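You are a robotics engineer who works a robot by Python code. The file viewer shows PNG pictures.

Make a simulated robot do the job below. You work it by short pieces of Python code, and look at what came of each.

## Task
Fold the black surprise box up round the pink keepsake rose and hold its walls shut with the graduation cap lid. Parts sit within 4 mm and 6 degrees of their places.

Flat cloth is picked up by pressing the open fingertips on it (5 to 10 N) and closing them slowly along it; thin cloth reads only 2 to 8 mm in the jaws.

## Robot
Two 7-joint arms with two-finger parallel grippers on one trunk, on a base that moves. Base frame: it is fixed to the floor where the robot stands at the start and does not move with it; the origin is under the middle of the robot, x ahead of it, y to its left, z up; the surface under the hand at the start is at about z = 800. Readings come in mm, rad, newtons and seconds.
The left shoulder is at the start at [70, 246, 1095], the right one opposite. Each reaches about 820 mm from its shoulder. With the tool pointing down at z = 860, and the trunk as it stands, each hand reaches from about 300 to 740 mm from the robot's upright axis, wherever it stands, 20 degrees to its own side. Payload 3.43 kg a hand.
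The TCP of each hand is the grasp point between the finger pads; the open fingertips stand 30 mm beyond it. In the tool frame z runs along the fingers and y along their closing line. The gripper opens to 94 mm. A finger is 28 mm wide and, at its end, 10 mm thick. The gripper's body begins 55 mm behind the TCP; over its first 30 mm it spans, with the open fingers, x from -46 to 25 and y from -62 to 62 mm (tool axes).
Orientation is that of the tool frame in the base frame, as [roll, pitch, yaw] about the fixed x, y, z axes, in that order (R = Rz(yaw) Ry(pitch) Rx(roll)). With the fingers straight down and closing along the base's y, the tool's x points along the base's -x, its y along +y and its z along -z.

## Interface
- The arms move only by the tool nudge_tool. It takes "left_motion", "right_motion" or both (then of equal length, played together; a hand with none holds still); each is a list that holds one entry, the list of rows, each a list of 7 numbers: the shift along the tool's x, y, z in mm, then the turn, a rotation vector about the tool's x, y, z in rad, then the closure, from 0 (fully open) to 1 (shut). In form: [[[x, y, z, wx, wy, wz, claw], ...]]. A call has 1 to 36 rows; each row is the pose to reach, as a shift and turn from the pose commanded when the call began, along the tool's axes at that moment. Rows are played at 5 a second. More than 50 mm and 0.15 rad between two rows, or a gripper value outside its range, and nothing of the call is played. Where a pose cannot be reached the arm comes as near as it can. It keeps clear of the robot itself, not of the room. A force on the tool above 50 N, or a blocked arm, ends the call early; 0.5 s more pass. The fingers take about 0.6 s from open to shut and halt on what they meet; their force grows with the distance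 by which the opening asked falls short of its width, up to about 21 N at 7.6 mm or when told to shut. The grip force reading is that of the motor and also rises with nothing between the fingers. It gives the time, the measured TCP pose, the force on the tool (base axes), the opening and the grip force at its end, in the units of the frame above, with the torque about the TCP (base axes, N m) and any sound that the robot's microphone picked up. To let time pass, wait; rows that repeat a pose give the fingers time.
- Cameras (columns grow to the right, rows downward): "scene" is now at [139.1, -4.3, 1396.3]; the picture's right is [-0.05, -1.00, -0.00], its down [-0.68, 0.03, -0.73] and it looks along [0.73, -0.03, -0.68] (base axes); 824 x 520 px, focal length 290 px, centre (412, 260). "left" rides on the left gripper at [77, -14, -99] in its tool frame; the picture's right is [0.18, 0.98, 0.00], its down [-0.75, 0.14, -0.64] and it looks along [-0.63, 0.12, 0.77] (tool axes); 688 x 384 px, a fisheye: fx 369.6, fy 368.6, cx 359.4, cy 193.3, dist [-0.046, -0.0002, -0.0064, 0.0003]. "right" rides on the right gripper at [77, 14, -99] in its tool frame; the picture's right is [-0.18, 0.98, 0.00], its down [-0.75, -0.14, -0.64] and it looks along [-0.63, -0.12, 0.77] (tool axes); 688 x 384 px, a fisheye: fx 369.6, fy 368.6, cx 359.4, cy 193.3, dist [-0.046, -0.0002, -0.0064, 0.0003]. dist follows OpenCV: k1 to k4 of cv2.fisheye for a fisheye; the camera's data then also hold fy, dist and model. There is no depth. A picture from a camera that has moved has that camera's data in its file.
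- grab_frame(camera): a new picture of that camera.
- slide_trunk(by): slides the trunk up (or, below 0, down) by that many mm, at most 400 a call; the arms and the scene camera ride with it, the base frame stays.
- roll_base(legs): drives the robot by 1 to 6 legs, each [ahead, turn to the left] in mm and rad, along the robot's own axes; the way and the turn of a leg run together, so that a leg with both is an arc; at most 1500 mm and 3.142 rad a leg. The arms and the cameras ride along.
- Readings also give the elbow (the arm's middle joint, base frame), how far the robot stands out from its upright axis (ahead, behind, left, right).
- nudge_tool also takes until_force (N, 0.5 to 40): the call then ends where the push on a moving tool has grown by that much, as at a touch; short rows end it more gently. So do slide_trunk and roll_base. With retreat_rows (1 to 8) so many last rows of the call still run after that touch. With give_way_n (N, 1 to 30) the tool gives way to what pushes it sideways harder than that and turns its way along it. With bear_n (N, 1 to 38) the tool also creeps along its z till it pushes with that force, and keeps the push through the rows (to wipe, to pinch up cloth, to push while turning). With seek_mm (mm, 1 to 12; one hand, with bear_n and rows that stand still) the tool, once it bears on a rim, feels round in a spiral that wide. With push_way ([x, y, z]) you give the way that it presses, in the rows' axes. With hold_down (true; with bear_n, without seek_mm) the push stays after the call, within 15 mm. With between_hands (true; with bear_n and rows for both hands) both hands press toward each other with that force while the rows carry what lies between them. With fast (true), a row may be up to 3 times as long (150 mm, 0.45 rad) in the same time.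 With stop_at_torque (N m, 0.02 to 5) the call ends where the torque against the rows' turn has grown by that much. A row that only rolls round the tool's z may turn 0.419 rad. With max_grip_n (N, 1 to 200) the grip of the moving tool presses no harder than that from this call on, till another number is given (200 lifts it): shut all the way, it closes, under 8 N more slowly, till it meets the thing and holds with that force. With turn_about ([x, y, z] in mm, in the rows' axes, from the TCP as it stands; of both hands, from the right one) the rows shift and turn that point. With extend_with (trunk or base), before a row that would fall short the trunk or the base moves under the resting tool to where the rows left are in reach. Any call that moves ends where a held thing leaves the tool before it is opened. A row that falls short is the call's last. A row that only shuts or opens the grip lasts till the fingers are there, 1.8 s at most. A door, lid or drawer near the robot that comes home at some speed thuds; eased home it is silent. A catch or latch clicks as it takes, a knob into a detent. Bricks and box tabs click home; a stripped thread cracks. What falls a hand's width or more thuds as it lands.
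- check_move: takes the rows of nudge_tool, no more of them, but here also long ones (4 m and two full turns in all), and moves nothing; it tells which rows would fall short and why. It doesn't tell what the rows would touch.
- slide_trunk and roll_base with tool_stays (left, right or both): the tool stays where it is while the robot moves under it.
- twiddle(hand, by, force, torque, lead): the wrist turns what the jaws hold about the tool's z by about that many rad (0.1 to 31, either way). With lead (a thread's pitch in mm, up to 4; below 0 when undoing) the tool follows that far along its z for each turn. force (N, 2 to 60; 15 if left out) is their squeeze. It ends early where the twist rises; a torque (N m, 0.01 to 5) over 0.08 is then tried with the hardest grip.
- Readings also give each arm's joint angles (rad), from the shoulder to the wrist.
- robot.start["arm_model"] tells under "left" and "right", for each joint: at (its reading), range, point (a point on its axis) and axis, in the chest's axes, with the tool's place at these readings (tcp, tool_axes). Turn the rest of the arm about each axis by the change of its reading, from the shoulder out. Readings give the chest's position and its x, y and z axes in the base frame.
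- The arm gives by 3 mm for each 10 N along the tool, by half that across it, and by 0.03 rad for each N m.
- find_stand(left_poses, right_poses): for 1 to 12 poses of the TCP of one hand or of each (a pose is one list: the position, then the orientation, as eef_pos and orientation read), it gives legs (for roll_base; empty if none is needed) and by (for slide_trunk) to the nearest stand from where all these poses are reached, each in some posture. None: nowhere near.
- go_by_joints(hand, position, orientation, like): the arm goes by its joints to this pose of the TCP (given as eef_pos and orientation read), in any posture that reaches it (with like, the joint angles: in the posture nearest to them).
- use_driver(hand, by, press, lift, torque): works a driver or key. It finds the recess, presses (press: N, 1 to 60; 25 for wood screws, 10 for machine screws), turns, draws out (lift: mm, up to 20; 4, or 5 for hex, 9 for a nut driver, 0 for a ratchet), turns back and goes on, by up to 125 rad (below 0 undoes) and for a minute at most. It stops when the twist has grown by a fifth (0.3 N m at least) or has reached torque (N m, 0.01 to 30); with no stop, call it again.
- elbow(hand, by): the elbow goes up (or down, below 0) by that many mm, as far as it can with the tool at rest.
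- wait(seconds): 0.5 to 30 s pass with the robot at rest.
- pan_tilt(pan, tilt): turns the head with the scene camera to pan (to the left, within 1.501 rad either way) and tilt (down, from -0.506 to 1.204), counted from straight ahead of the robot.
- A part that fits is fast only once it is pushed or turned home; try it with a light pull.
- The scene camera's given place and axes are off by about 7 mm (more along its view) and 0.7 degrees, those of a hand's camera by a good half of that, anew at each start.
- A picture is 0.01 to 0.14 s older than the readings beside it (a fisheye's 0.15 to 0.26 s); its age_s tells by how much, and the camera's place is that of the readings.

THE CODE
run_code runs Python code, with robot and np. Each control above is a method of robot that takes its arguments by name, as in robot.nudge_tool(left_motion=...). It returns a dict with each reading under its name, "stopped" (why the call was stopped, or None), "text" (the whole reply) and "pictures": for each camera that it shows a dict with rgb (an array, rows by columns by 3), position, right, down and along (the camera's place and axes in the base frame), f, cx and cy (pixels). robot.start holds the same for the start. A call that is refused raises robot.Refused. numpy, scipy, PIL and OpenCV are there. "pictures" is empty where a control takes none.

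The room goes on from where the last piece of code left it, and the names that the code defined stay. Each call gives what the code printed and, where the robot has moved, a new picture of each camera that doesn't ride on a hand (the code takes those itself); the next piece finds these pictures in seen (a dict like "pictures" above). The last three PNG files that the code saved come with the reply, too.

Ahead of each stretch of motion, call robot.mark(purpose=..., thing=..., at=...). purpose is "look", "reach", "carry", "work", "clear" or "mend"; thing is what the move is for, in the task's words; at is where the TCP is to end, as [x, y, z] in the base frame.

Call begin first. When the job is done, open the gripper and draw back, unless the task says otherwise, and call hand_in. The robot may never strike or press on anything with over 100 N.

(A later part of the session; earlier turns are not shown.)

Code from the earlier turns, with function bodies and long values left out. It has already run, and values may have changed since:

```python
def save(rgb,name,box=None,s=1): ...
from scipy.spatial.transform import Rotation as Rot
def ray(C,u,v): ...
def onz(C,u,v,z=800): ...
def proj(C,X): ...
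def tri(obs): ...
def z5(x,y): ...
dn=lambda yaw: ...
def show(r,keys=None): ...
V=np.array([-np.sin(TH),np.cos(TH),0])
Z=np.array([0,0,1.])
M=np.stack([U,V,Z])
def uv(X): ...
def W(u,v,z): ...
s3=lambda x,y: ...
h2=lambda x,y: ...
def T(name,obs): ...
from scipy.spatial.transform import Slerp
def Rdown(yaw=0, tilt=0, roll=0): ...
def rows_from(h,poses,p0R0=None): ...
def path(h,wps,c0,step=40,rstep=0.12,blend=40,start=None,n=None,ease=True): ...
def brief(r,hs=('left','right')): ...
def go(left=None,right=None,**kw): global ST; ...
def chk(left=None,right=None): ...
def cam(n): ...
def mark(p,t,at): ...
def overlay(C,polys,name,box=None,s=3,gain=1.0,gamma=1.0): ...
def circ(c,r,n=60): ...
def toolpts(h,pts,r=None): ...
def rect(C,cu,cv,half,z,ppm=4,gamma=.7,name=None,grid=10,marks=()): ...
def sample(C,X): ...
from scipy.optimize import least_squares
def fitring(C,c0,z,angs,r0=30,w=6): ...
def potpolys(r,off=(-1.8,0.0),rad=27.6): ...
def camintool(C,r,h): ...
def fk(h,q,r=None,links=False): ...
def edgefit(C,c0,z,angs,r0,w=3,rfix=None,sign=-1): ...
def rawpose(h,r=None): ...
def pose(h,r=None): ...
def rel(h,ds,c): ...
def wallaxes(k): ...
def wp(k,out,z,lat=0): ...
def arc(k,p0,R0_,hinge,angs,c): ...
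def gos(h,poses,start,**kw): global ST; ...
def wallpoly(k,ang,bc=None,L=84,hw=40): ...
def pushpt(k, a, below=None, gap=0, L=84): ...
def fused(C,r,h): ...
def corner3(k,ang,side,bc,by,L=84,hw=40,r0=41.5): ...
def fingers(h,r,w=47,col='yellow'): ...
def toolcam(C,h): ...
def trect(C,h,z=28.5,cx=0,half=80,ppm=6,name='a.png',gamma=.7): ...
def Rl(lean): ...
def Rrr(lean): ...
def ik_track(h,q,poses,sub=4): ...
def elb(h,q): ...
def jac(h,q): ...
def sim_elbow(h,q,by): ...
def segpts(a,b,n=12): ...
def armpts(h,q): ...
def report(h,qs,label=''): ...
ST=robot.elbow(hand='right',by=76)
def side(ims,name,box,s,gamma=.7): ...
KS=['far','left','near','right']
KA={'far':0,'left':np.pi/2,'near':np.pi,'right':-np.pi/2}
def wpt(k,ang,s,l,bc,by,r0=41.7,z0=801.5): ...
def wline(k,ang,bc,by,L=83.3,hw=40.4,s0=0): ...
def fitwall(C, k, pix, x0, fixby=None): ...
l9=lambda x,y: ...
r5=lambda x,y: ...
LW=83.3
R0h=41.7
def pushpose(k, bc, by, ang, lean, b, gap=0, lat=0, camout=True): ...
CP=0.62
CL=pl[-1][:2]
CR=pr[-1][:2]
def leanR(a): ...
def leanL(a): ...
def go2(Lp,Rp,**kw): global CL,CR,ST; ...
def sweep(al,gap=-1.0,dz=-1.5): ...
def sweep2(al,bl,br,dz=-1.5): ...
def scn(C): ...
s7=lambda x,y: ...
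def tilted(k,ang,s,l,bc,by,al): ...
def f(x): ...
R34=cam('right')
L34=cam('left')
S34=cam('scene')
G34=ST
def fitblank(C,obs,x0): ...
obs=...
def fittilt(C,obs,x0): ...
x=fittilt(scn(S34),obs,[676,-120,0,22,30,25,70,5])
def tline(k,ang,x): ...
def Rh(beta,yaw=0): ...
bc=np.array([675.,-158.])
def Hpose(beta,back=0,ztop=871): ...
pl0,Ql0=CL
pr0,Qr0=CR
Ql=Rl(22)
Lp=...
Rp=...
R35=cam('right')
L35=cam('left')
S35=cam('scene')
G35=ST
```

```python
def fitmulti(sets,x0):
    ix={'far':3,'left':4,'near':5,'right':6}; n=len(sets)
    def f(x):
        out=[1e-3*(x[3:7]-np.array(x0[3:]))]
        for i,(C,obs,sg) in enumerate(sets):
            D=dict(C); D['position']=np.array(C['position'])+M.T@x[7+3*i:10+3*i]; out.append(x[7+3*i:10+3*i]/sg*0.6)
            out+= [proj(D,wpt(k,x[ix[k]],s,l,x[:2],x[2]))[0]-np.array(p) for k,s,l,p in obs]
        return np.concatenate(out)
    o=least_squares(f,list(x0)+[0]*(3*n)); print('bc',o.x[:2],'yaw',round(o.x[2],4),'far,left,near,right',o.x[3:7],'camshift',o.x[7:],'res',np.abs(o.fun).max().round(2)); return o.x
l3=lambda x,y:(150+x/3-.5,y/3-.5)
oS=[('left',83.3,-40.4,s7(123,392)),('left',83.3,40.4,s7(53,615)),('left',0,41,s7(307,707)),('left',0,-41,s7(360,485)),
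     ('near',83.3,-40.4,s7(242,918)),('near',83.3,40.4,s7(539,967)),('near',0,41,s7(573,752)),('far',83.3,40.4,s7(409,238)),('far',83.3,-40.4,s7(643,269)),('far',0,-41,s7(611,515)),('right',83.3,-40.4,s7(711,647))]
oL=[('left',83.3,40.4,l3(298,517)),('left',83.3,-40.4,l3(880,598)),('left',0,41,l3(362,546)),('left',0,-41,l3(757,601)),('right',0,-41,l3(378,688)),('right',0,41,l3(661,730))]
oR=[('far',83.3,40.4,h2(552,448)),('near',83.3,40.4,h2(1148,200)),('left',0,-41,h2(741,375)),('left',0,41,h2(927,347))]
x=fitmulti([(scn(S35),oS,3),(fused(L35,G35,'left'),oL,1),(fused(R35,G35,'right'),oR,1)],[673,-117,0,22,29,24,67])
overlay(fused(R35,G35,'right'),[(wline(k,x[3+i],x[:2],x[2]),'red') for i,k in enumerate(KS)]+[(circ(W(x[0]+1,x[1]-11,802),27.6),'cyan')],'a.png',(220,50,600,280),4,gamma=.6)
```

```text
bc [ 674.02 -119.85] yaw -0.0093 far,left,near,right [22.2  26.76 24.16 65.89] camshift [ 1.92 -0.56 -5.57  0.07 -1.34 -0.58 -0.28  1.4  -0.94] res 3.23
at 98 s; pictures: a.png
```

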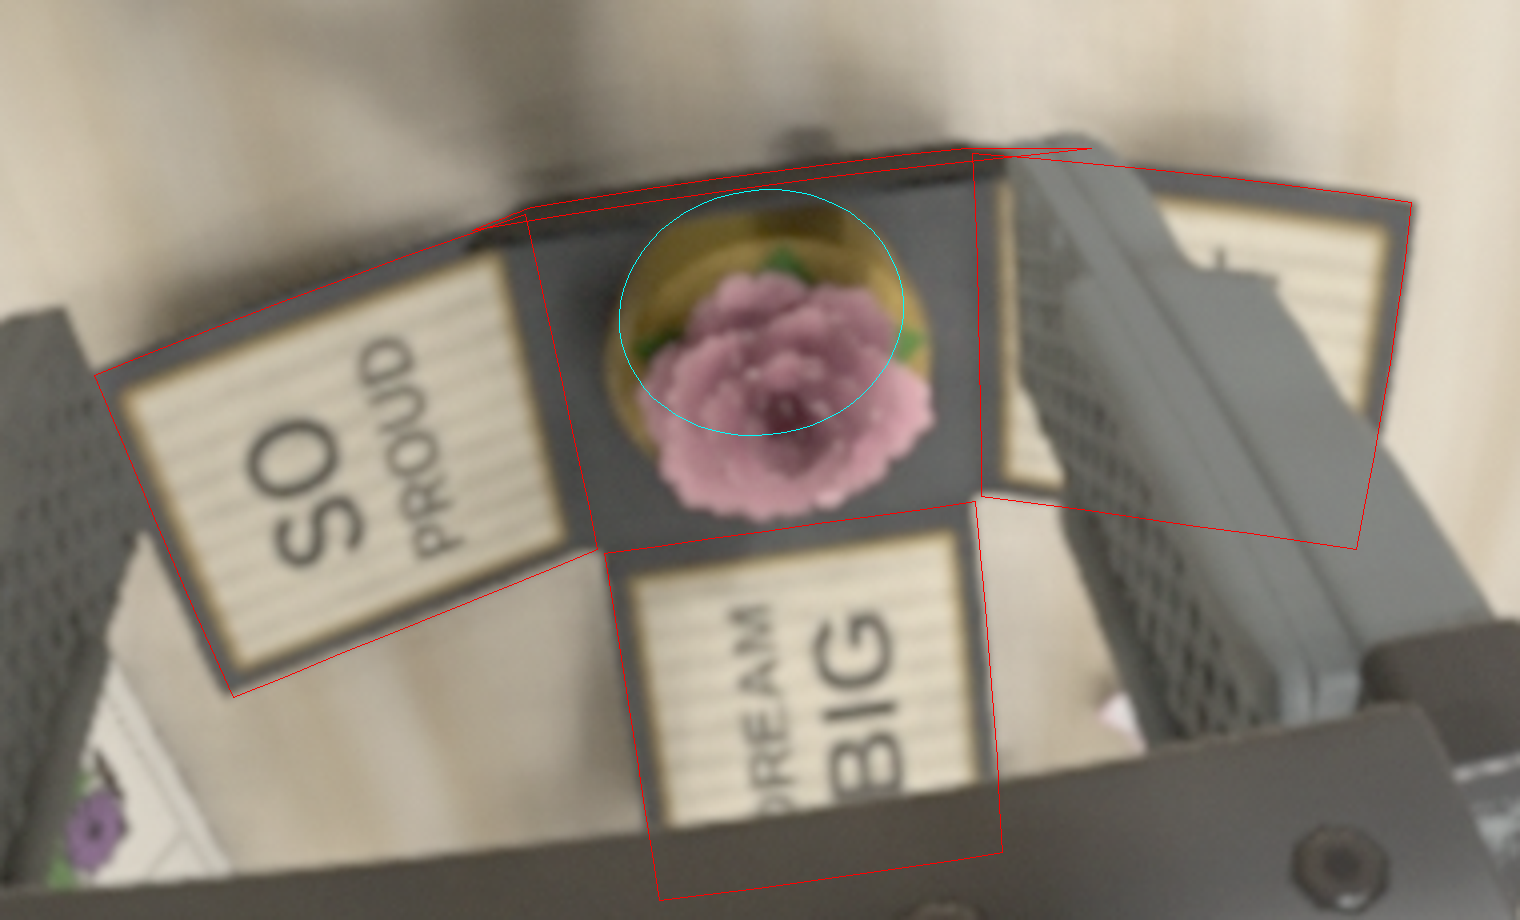

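```python
def padpose(k,bc,by,ang,lean,b,xdir,gap=0,hw=47.3,dz=0):
    # inner pad of the outer finger bears on wall k; tool leans outward; xdir: world direction of tool x (camera side)
    a=by+KA[k]; n=W(np.cos(a),np.sin(a),0); t=np.cross(Z,n)
    th_=np.radians(ang); lm=np.radians(lean)
    d=n*np.cos(th_)+Z*np.sin(th_); up=n*np.sin(lm)+Z*np.cos(lm); out=n*np.cos(lm)-Z*np.sin(lm)
    hg=W(*bc,800.8)+n*R0h; nrm=n*np.sin(th_)-Z*np.cos(th_)
    C=hg+d*LW+nrm*0.7-up*b if ang<90-lean else hg+d*(LW-b)+nrm*0.7
    xt=t*np.sign(t@xdir); zt=-up
    return C-out*hw+up*30+n*gap+Z*dz,Rot.from_matrix(np.stack([xt,np.cross(zt,xt),zt],1))
BY=-0.009; BL=np.array([674.0,-118.8])
Ql=Rl(22); Pp=wpt('left',26.8,70,0,BL,BY)[0]; tgt=Pp-Ql.apply([0,0,15]); print(uv(tgt))
mark('reach','surprise box left wall',tgt)
pl=path('left',[(tgt,Ql,0)],0,step=12,n=4)+[(tgt,Ql,c_) for c_ in (0.1,0.2,0.3,0.3)]
go(left=pl,max_grip_n=11); CL=pl[-1][:2]
L36=cam('left'); save(L36['rgb'],'l.png',(150,30,560,330),3)
BC=np.array([675.,-158.])
XR=-V
f0=padpose('far',BC,0,22.2,24,14,XR,gap=5)
pr=path('right',[(f0[0]+W(3,0,45),f0[1],0),(*f0,0)],0,step=26,blend=30)
far=[(*padpose('far',BC,0,a,24,14,XR),0) for a in (22.2,27,35,45,56,67,78,89,99,108,114,118,118,113,103,91,79,67,58)]
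n0=padpose('near',BC,0,24.2,22,14,XR,gap=5)
tr=path('right',[(far[-1][0]+W(4,0,32),far[-1][1],0),(W(670,-158,935),Rdown(np.pi/2),0),(n0[0]+W(-3,0,48),n0[1],0),(*n0,0)],0,start=far[-1][:2],step=30,blend=25)
near=[(*padpose('near',BC,0,a,22,14,XR),0) for a in (24.2,29,37,47,58,69,79,89,99,108,114,118,118,113,103,91,79,67,58)]
q=report('right',ik_track('right',ST['right_joint angles'],pr),'appr'); q=report('right',ik_track('right',q,far),'far'); q=report('right',ik_track('right',q,tr),'tr'); q=report('right',ik_track('right',q,near),'near')
for p,Q,_ in pr+tr: print([uv(p+Q.apply([0,s*47,30]))[[0,2]].round() for s in(1,-1)])
```

```text
[674.99  -9.   846.97]
t 100.9 stopped None
  left uv [673.56  -8.83 846.86] ori [-3.136, 0.386, 1.333] F [-0.1  -0.44  0.2 ] M [0.0, -0.01, -0.01] w 81.0 g 9.7 elbow [ 442.55  260.32 1162.4 ] q [1.908, 0.576, 0.97, 1.799, -0.735, -1.021, -0.702]
  left joints allow a turn about the tool's z of: [2.618, -4.887]
appr {'scard': 199, 'pick': 125, 'gcard': 109, 'planter': 160, 'orange': 192} margin 0.54 j 4 end elbow [ 671. -423. 1158.] q [ 1.86  0.4   0.97  1.36 -0.3  -1.66 -0.09] maxstep 0.17
far {'scard': 200, 'pick': 126, 'gcard': 113, 'planter': 162, 'orange': 185} margin 0.68 j 4 end elbow [ 662. -443. 1188.] q [ 1.98  0.46  0.98  1.55 -0.28 -1.65  0.01] maxstep 0.06
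tr {'scard': 204, 'pick': 153, 'gcard': 164, 'planter': 187, 'orange': 159} margin 0.13 j 4 end elbow [ 590. -365. 1298.] q [ 2.41  0.11  0.87  2.37 -1.32 -1.05  1.06] maxstep 0.2
near {'scard': 276, 'pick': 163, 'gcard': 240, 'planter': 243, 'orange': 159} margin 0.15 j 4 end elbow [ 589. -405. 1305.] q [ 2.46  0.25  0.87  2.32 -1.19 -1.1   0.84] maxstep 0.06
[array([661., 916.]), array([755., 912.])]
[array([671., 913.]), array([764., 901.])]
[array([684., 909.]), array([776., 888.])]
[array([697., 905.]), array([786., 875.])]
[array([708., 899.]), array([794., 861.])]
[array([709., 879.]), array([795., 841.])]
[array([708., 864.]), array([794., 825.])]
[array([707., 857.]), array([793., 819.])]
[array([671., 908.]), array([757., 869.])]
[array([671., 926.]), array([757., 888.])]
[array([659., 922.]), array([749., 894.])]
[array([645., 916.]), array([738., 897.])]
[array([633., 909.]), array([726., 902.])]
[array([618., 902.]), array([712., 905.])]
[array([598., 892.]), array([691., 905.])]
[array([579., 882.]), array([670., 904.])]
[array([560., 871.]), array([648., 904.])]
[array([556., 849.]), array([643., 884.])]
[array([557., 830.]), array([644., 865.])]
[array([558., 821.]), array([645., 857.])]
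at 101 s; pictures: scene, l.png
```

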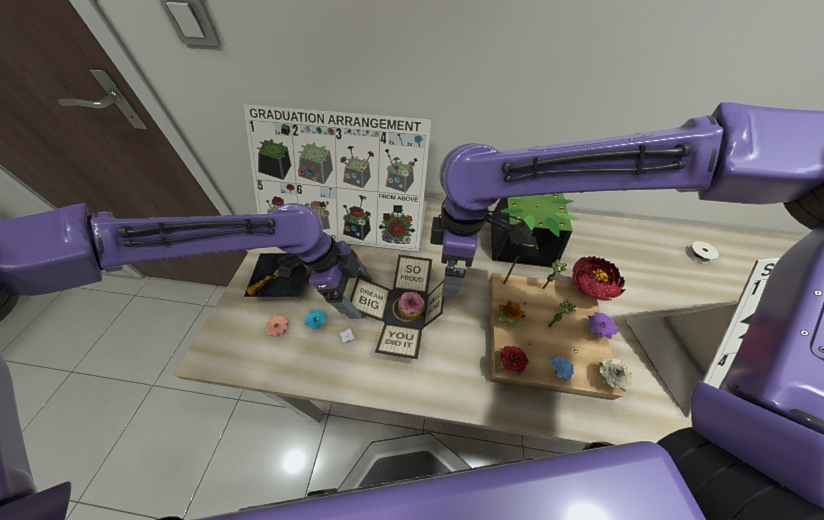

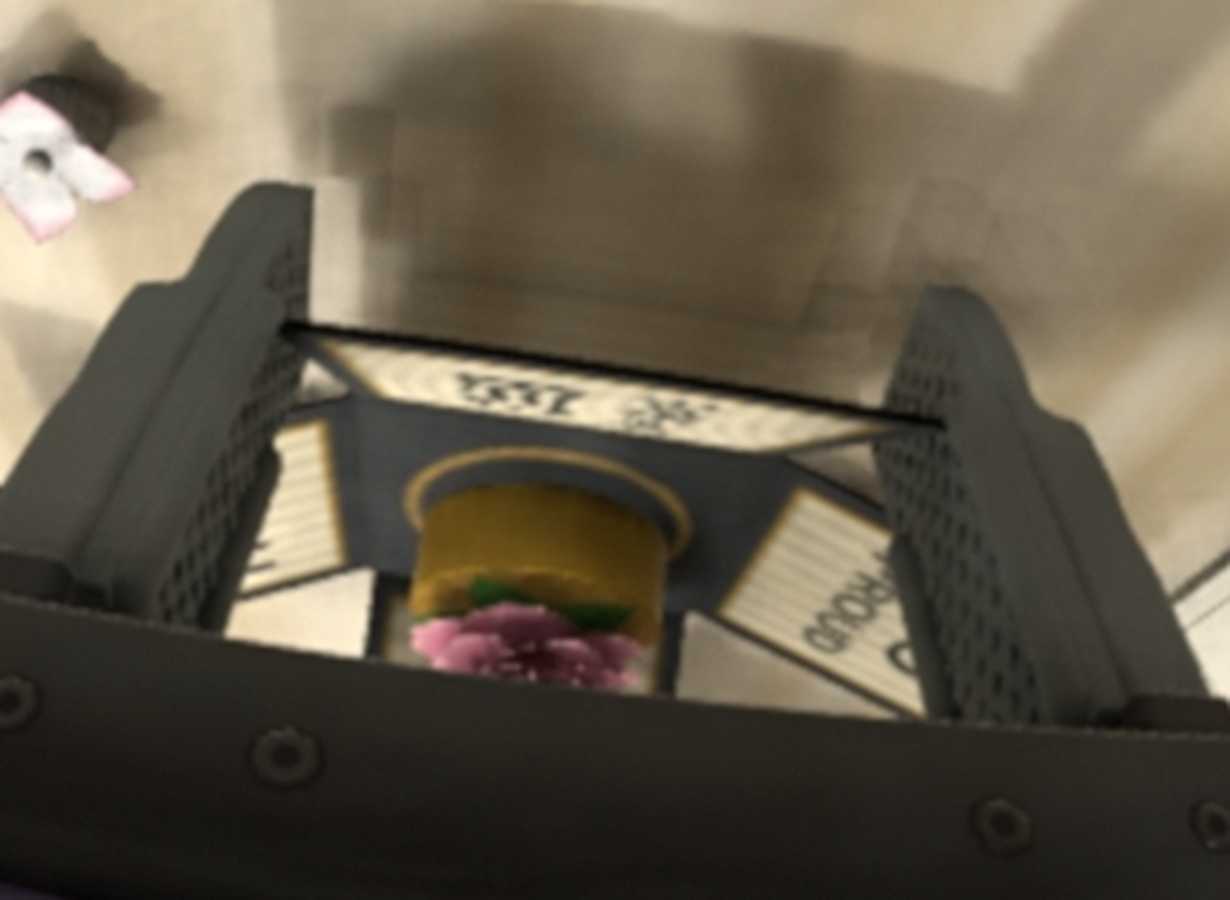

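```python
BY=0.0; N=len(pr)
Ql2=Rl(22); d=W(1,-38.5,-0.3)
ss=np.clip(np.arange(1,N+1)/6,0,1); ss=3*ss**2-2*ss**3
sl=Slerp([0,1],Rot.concatenate([CL[1],Ql2]))
Lp=[(CL[0]+d*s,sl(s),0.3) for s in ss]
CR=pose('right')
mark('reach','surprise box far wall',f0[0])
go2(Lp,pr)
R37=cam('right');L37=cam('left');S37=cam('scene');G37=ST
overlay(fused(R37,G37,'right'),[(wline(k,a,BC,0),'red') for k,a in zip(KS,(22.2,26.8,24.2,68))],'a.png',s=2,gamma=.6)
overlay(fused(L37,G37,'left'),[(wline(k,a,BC+[0,0.7],0),'red') for k,a in zip(KS,(22.2,26.8,24.2,68))],'b.png',s=2,gamma=.6)
```

```text
t 102.9 stopped None
  left uv [674.93 -46.54 846.15] ori [-3.134, 0.388, 1.34] F [-0.26  0.66  1.8 ] M [-0.13, 0.02, -0.08] w 81.0 g 10.1 elbow [ 461.1   237.59 1169.4 ] q [1.911, 0.478, 0.977, 1.791, -0.742, -0.967, -0.637]
  right uv [ 762.1  -159.58  866.27] ori [2.728, 0.0, -1.805] F [ 0.31 -0.85  0.3 ] M [0.0, -0.06, 0.0] w 93.8 g 0.1 elbow [ 667.09 -425.16 1158.7 ] q [1.873, 0.4, 0.958, 1.37, -0.3, -1.655, -0.091]
  left joints allow a turn about the tool's z of: [2.618, -4.712] | right joints allow a turn about the tool's z of: [3.84, -3.84]
at 103 s; pictures: scene, a.png, b.png
```

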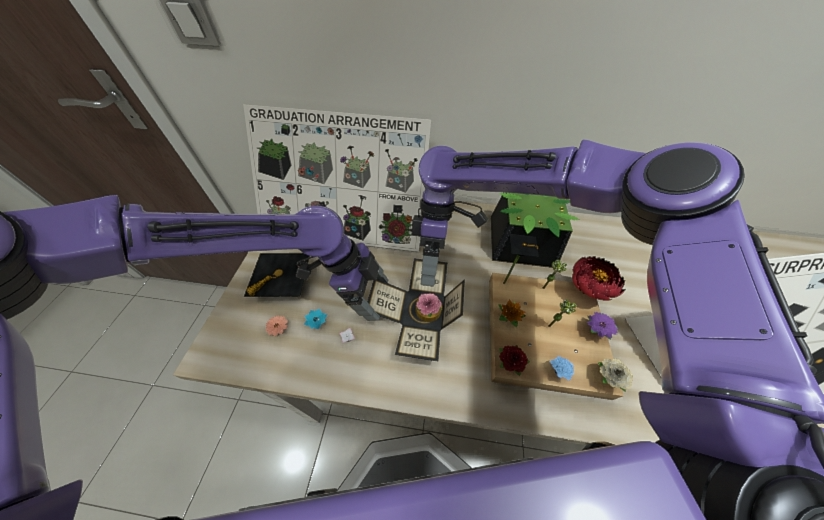

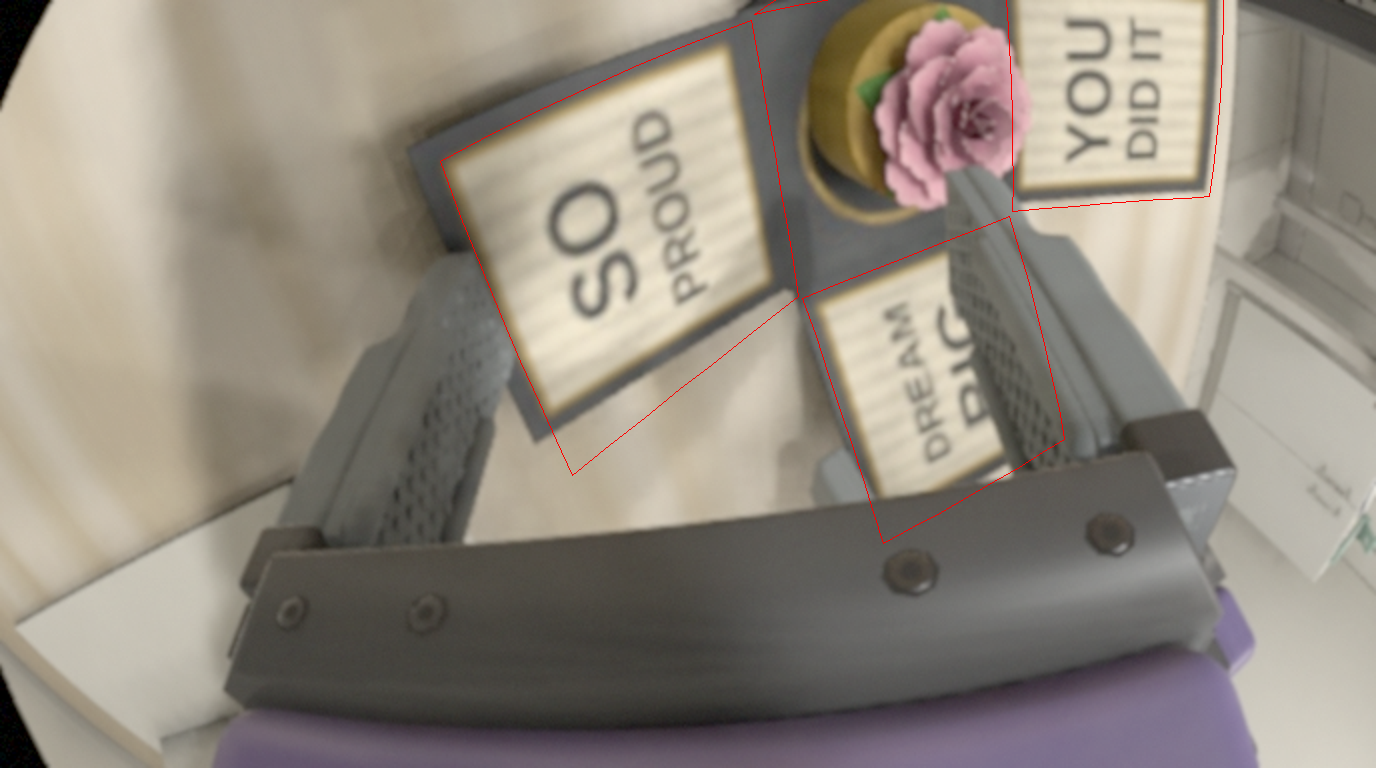

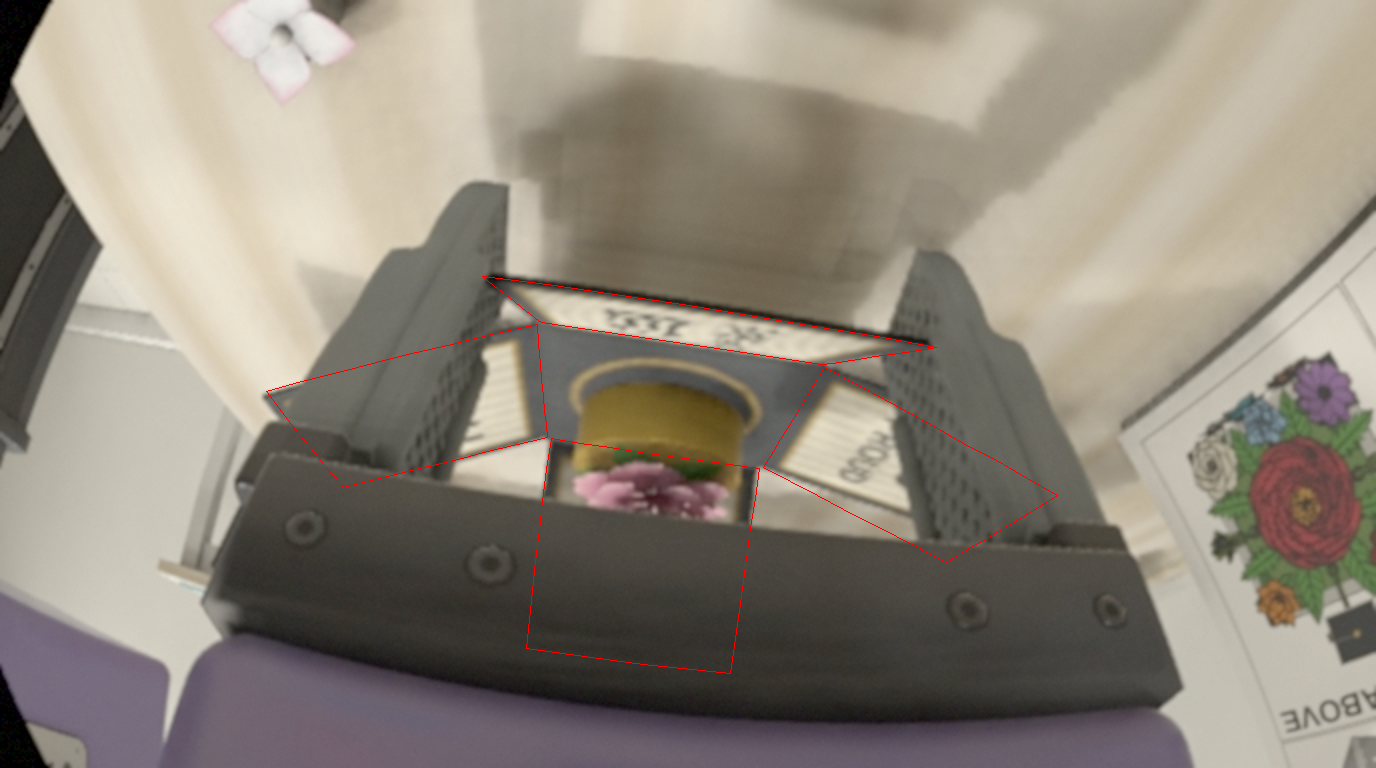

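```python
mark('mend','surprise box far wall',CR[0]+W(12,0,1))
A=[(CR[0]+W(*d),CR[1],0) for d in [(4,0,2),(9,0,3),(12,0,1)]]
gos('right',A,CR); CR=A[-1][:2]
R38=cam('right');G38=ST
oR=[('far',83.3,-40.4,h2(407,148))]
overlay(fused(R38,G38,'right'),[(wline(k,a,BC+[1.5,-1.5],0),'red') for k,a in zip(KS,(22.2,26.8,24.2,68))],'a.png',s=2,gamma=.6)
```

```text
t 103.9 stopped None
  right uv [ 772.36 -159.14  867.12] ori [2.728, 0.002, -1.805] F [ 0.07 -0.29 -0.2 ] M [0.02, 0.02, 0.02] w 93.8 g 0.1 elbow [ 668.07 -418.45 1156.5 ] q [1.861, 0.382, 0.958, 1.316, -0.281, -1.681, -0.106]
  right joints allow a turn about the tool's z of: [3.84, -3.84]
at 104 s; pictures: scene, a.png
```

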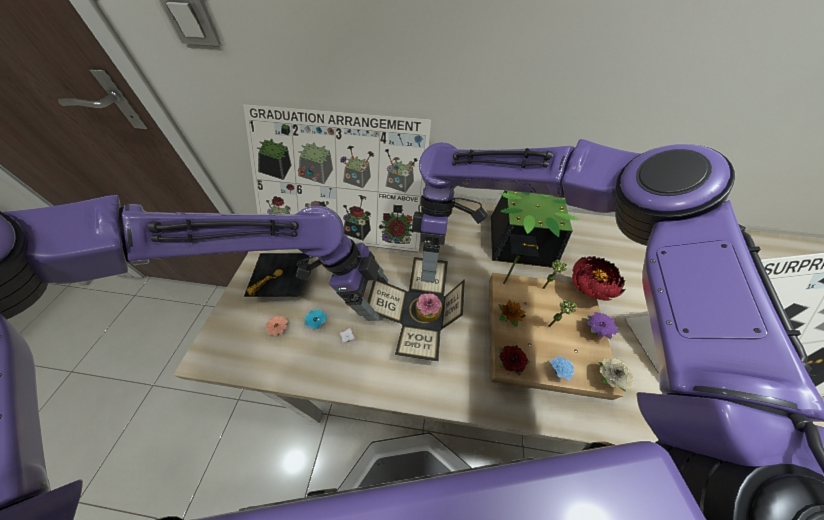

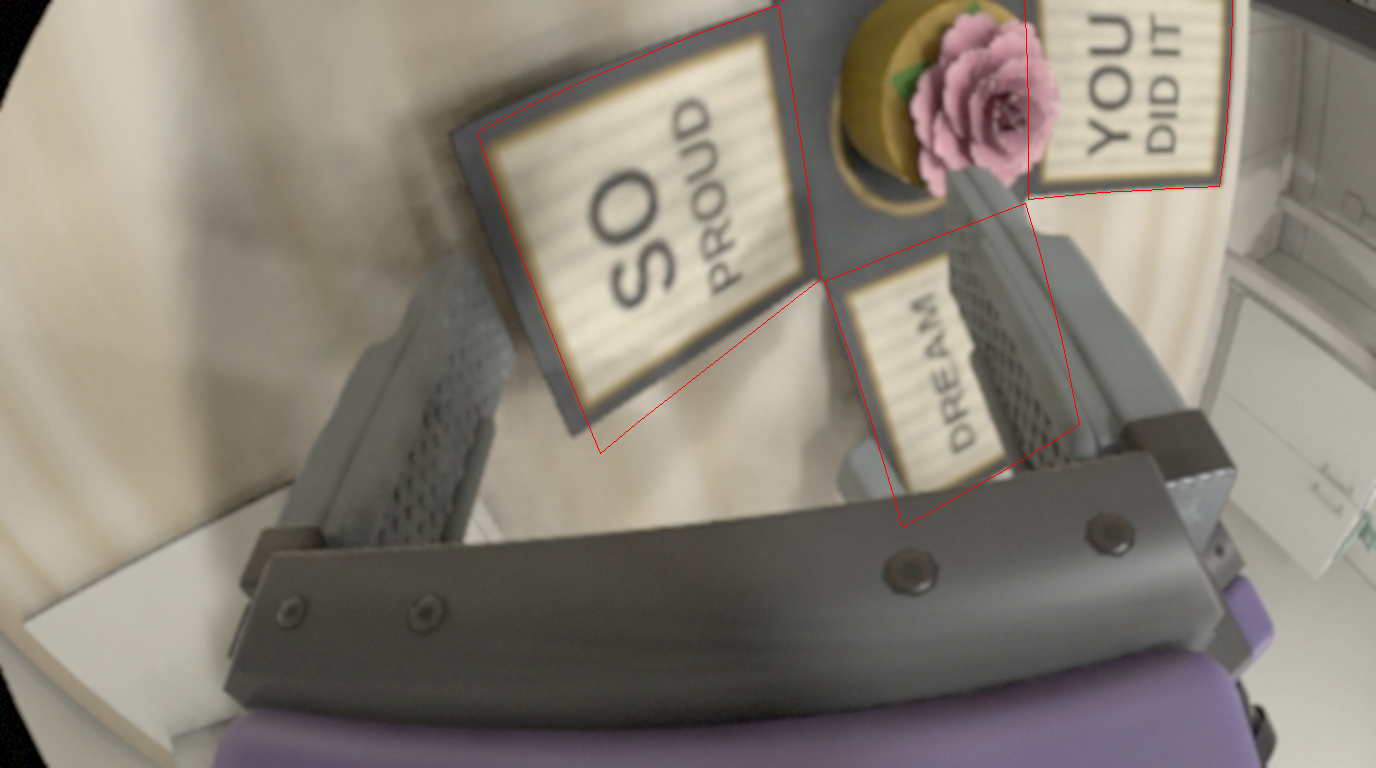

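```python
R38=cam('right')
oR=[('far',83.3,-40.4,h2(448,133)),('far',83.3,40.4,h2(572,437)),('far',0,41,h2(820,278)),('near',0,-41,h2(1029,199)),('near',83.3,-40.4,h2(1220,186))]
x=fitmulti([(fused(R38,G38,'right'),oR,0.7)],[676,-159,0,15,27,24,68])
p,Q=pose('right'); print('pad tip',uv(p+Q.apply([0,-47.3,30])),'other',uv(p+Q.apply([0,47.3,30])),'edge',uv(wpt('far',x[3],83.3,0,x[:2],x[2])[0]))
overlay(fused(R38,G38,'right'),[(wline(k,x[3+i],x[:2],x[2]),'red') for i,k in enumerate(KS)],'a.png',(180,0,560,260),4,gamma=.6)
```

```text
bc [ 677.62 -160.09] yaw 0.0086 far,left,near,right [14.46 27.   25.05 68.  ] camshift [ 0.   -0.   -0.52] res 1.62
pad tip [ 803.6  -159.13  820.63] other [ 716.99 -159.06  858.67] edge [ 799.98 -159.04  822.3 ]
at 104 s; pictures: a.png
```

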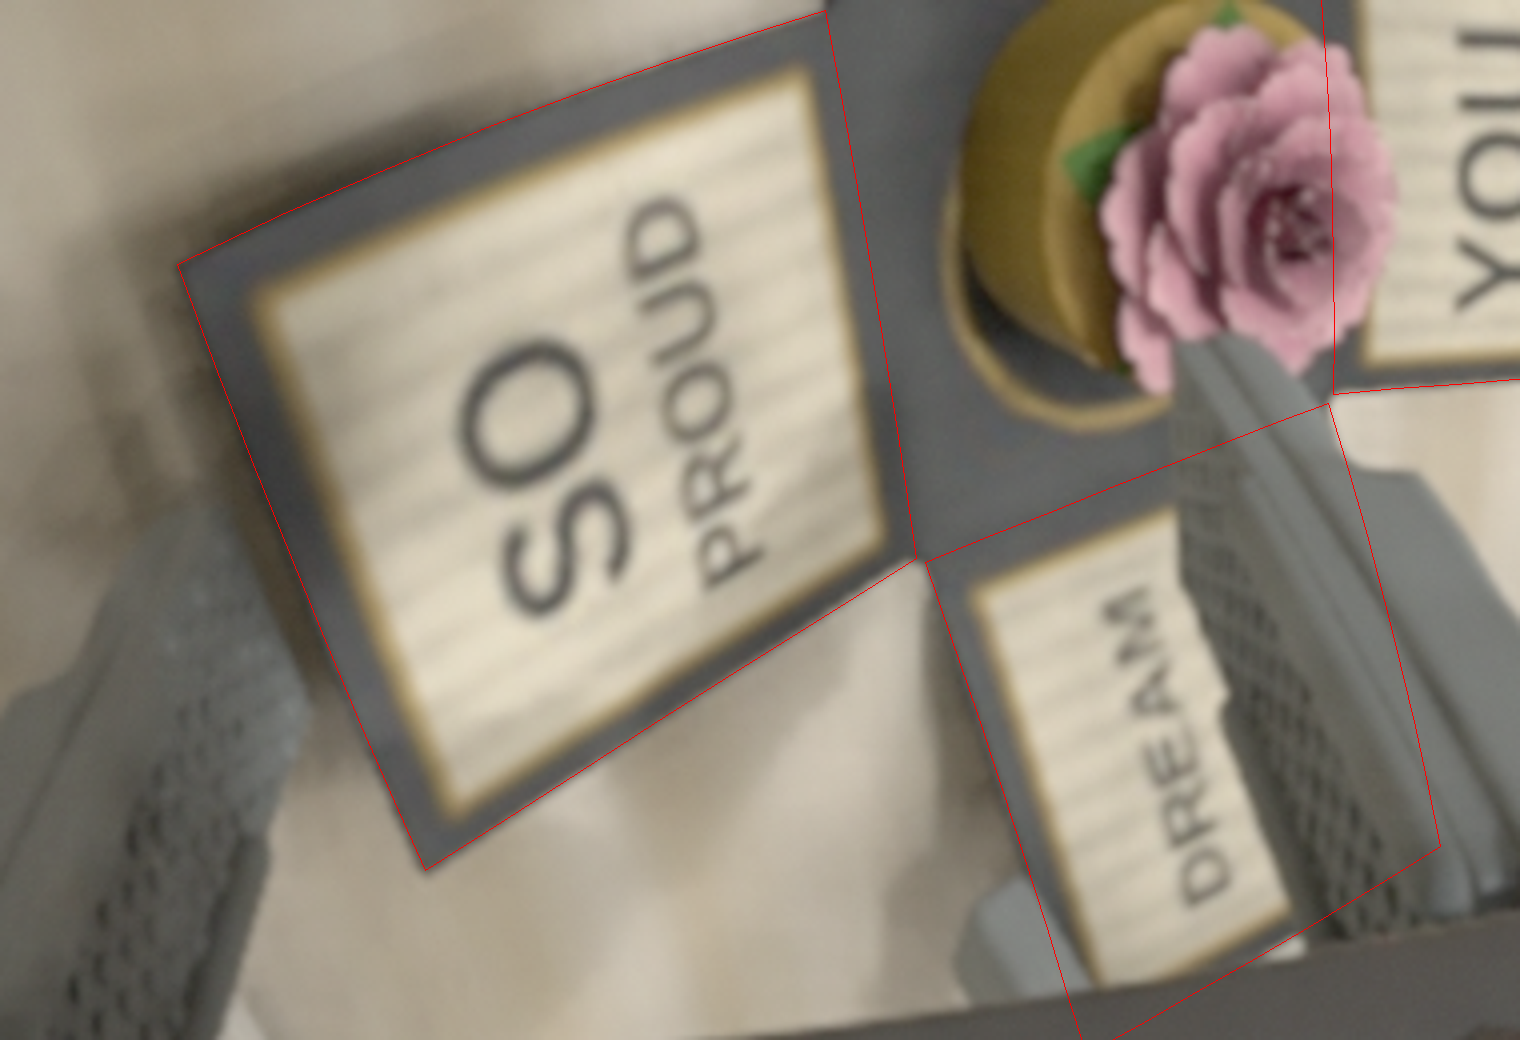

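```python
BC=np.array([677.,-159.3]); BY=0.003
far=[(CR[0]+W(0,0,-9),CR[1],0),(*padpose('far',BC,BY,14.5,24,12,XR,gap=1),0)]+[(*padpose('far',BC,BY,a,24,np.interp(a,[15,40],[12,15]),XR,gap=np.interp(a,[15,50,80],[-1,-0.5,0])),0) for a in (18,25,34,44,55,66,77,88,99,108,114,117)]
mark('work','surprise box far wall',far[-1][0])
gos('right',far,CR); CR=far[-1][:2]; brief(ST,['left'])
R39=cam('right');L39=cam('left');S39=cam('scene');G39=ST
overlay(fused(R39,G39,'right'),[(wline(k,a,BC,BY),'red') for k,a in zip(KS,(117,26.8,24.2,68))],'a.png',s=2,gamma=.6)
overlay(fused(L39,G39,'left'),[(wline(k,a,BC+[-1,2],0),'red') for k,a in zip(KS,(117,26.8,24.2,68))],'b.png',s=2,gamma=.6)
```

```text
t 107.1 stopped None
  right uv [ 656.34 -159.39  908.6 ] ori [2.73, 0.002, -1.805] F [0.27 0.17 0.8 ] M [0.0, -0.03, -0.01] w 93.8 g 0.2 elbow [ 652.65 -460.45 1208.4 ] q [2.068, 0.511, 0.97, 1.827, -0.346, -1.497, 0.11]
  right joints allow a turn about the tool's z of: [3.84, -4.189]
t 107.1 stopped None
  left uv [675.03 -46.86 846.2 ] ori [-3.134, 0.387, 1.341] F [-0.82  0.01  0.9 ] M [-0.09, 0.03, -0.04] w 81.0 g 10.2 elbow [ 459.42  239.04 1170.3 ] q [1.911, 0.476, 0.976, 1.791, -0.745, -0.963, -0.637]
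  right joints allow a turn about the tool's z of: [3.84, -4.189]
at 107 s; pictures: scene, a.png, b.png
```

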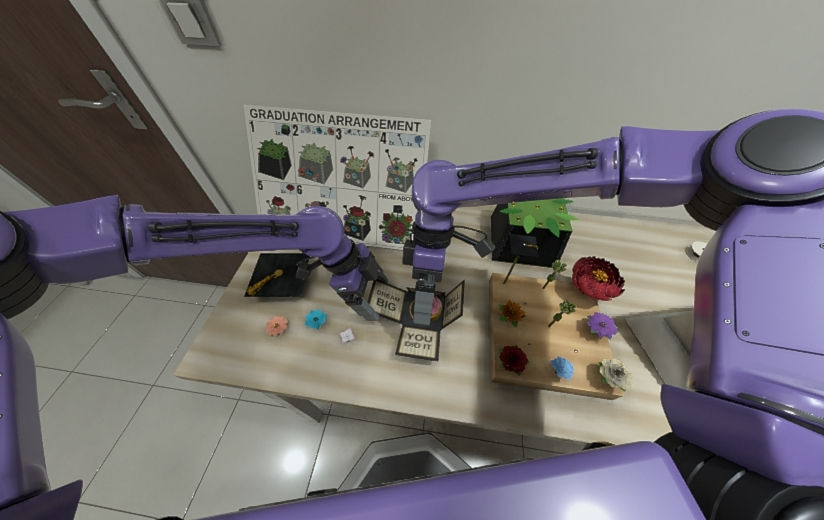

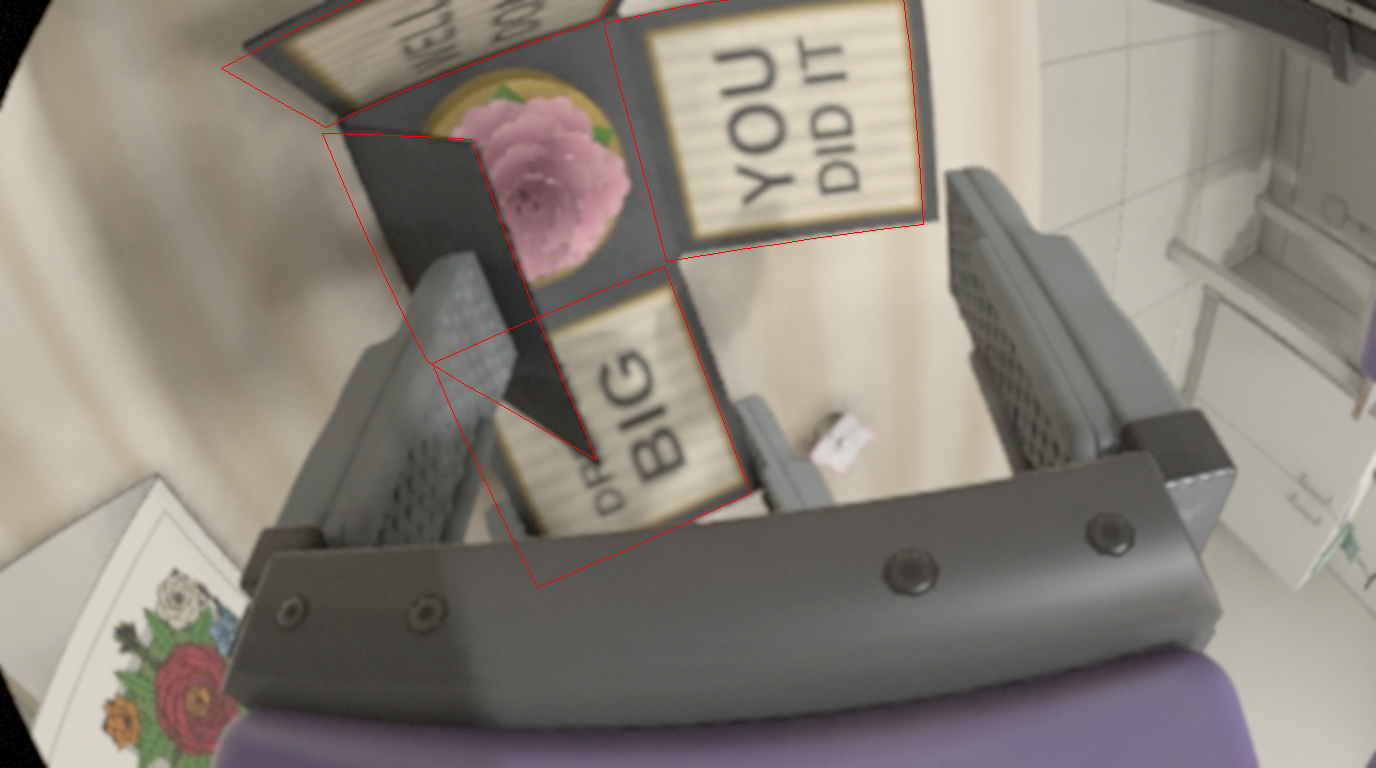

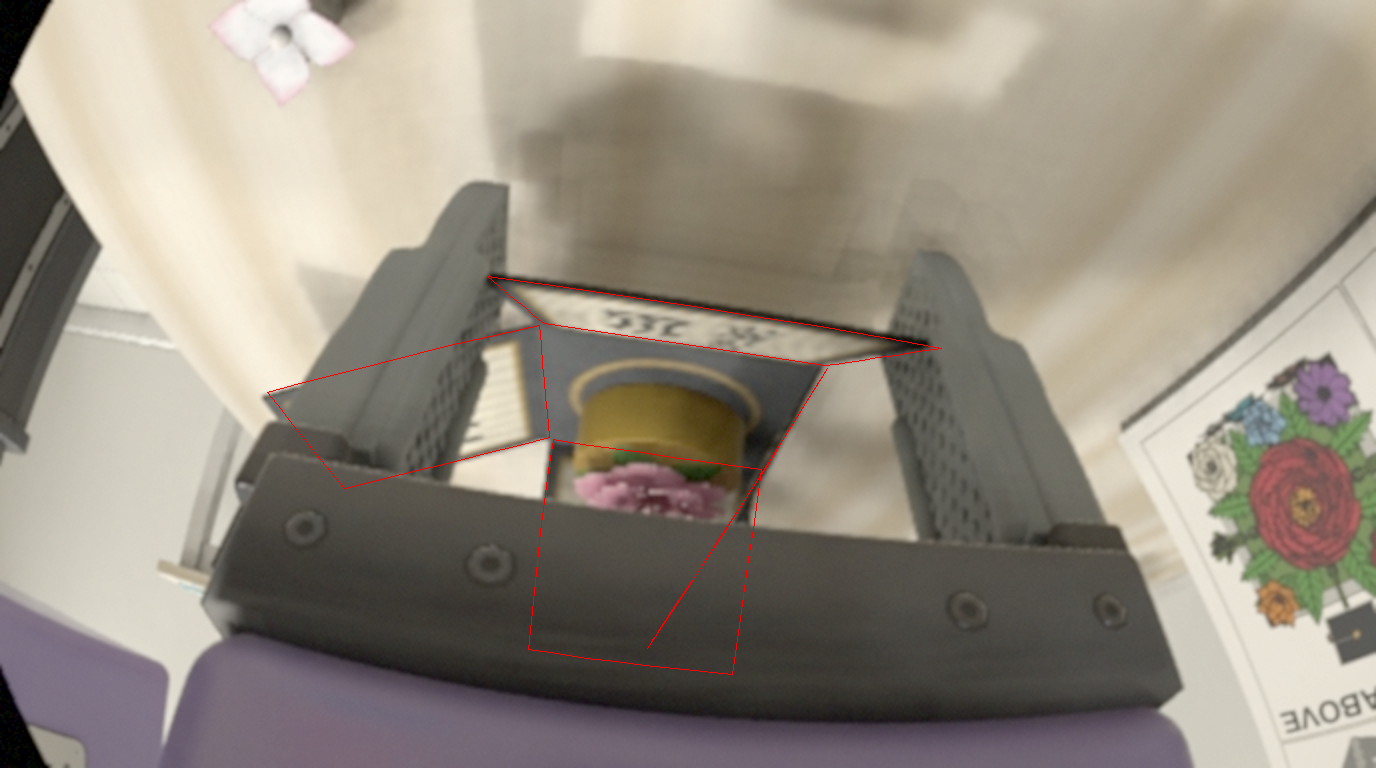

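```python
back=[(*padpose('far',BC,BY,a,24,15,XR),0) for a in (121,123,119,109,96,83,71,61,55)]
BCn=np.array([674.5,-159.3])
n0=padpose('near',BCn,BY,24.2,22,15,XR,gap=14)
tr=path('right',[(back[-1][0]+W(6,0,34),back[-1][1],0),(W(665,-159,937),Rdown(np.pi/2),0),(n0[0]+W(-3,0,50),n0[1],0),(*n0,0)],0,start=back[-1][:2],step=30,blend=22)
report('right',ik_track('right',ST['right_joint angles'],back+tr)); chk(right=back+tr)
for p,Q,_ in tr: print([uv(p+Q.apply([0,s*47,30]))[[0,2]].round() for s in(1,-1)])
gos('right',back,CR); CR=back[-1][:2]
mark('reach','surprise box near wall',n0[0])
gos('right',tr,CR); CR=tr[-1][:2]
R40=cam('right');L40=cam('left');S40=cam('scene');G40=ST
overlay(fused(R40,G40,'right'),[(wline(k,a,BCn,BY),'red') for k,a in zip(KS,(60,26.8,24.2,68))],'a.png',s=2,gamma=.6)
overlay(fused(L40,G40,'left'),[(wline(k,a,BC+[-2,2],0),'red') for k,a in zip(KS,(60,26.8,24.2,68))],'b.png',s=2,gamma=.6)
```

```text
{'scard': 200, 'pick': 150, 'gcard': 153, 'planter': 179, 'orange': 158} margin 0.11 j 4 end elbow [ 582. -358. 1304.] q [ 2.43  0.08  0.88  2.39 -1.32 -1.02  1.08] maxstep 0.21
every row is in reach
[array([677., 904.]), array([763., 866.])]
[array([679., 924.]), array([765., 886.])]
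[array([664., 922.]), array([753., 893.])]
[array([647., 916.]), array([739., 898.])]
[array([630., 911.]), array([724., 903.])]
[array([613., 904.]), array([707., 907.])]
[array([591., 893.]), array([685., 906.])]
[array([570., 883.]), array([661., 906.])]
[array([550., 872.]), array([638., 905.])]
[array([547., 848.]), array([634., 884.])]
[array([548., 829.]), array([635., 864.])]
[array([548., 821.]), array([636., 856.])]
t 109.3 stopped None
  right uv [ 727.65 -158.19  903.09] ori [2.727, 0.001, -1.805] F [ 0.92 -0.4   0.4 ] M [-0.03, 0.02, 0.03] w 93.8 g 0.1 elbow [ 661.29 -440.1  1191.9 ] q [1.983, 0.449, 0.962, 1.539, -0.276, -1.639, -0.007]
  right joints allow a turn about the tool's z of: [3.84, -4.014]
t 112.1 stopped None
  right uv [ 577.85 -158.84  865.3 ] ori [-2.751, 0.003, -1.802] F [ 0.07 -0.29 -0.2 ] M [-0.03, 0.04, -0.02] w 93.8 g 0.1 elbow [ 583.65 -357.19 1303.3 ] q [2.421, 0.086, 0.888, 2.391, -1.321, -1.042, 1.107]
  right joints allow a turn about the tool's z of: [2.094, -4.189]
at 112 s; pictures: scene, a.png, b.png
```

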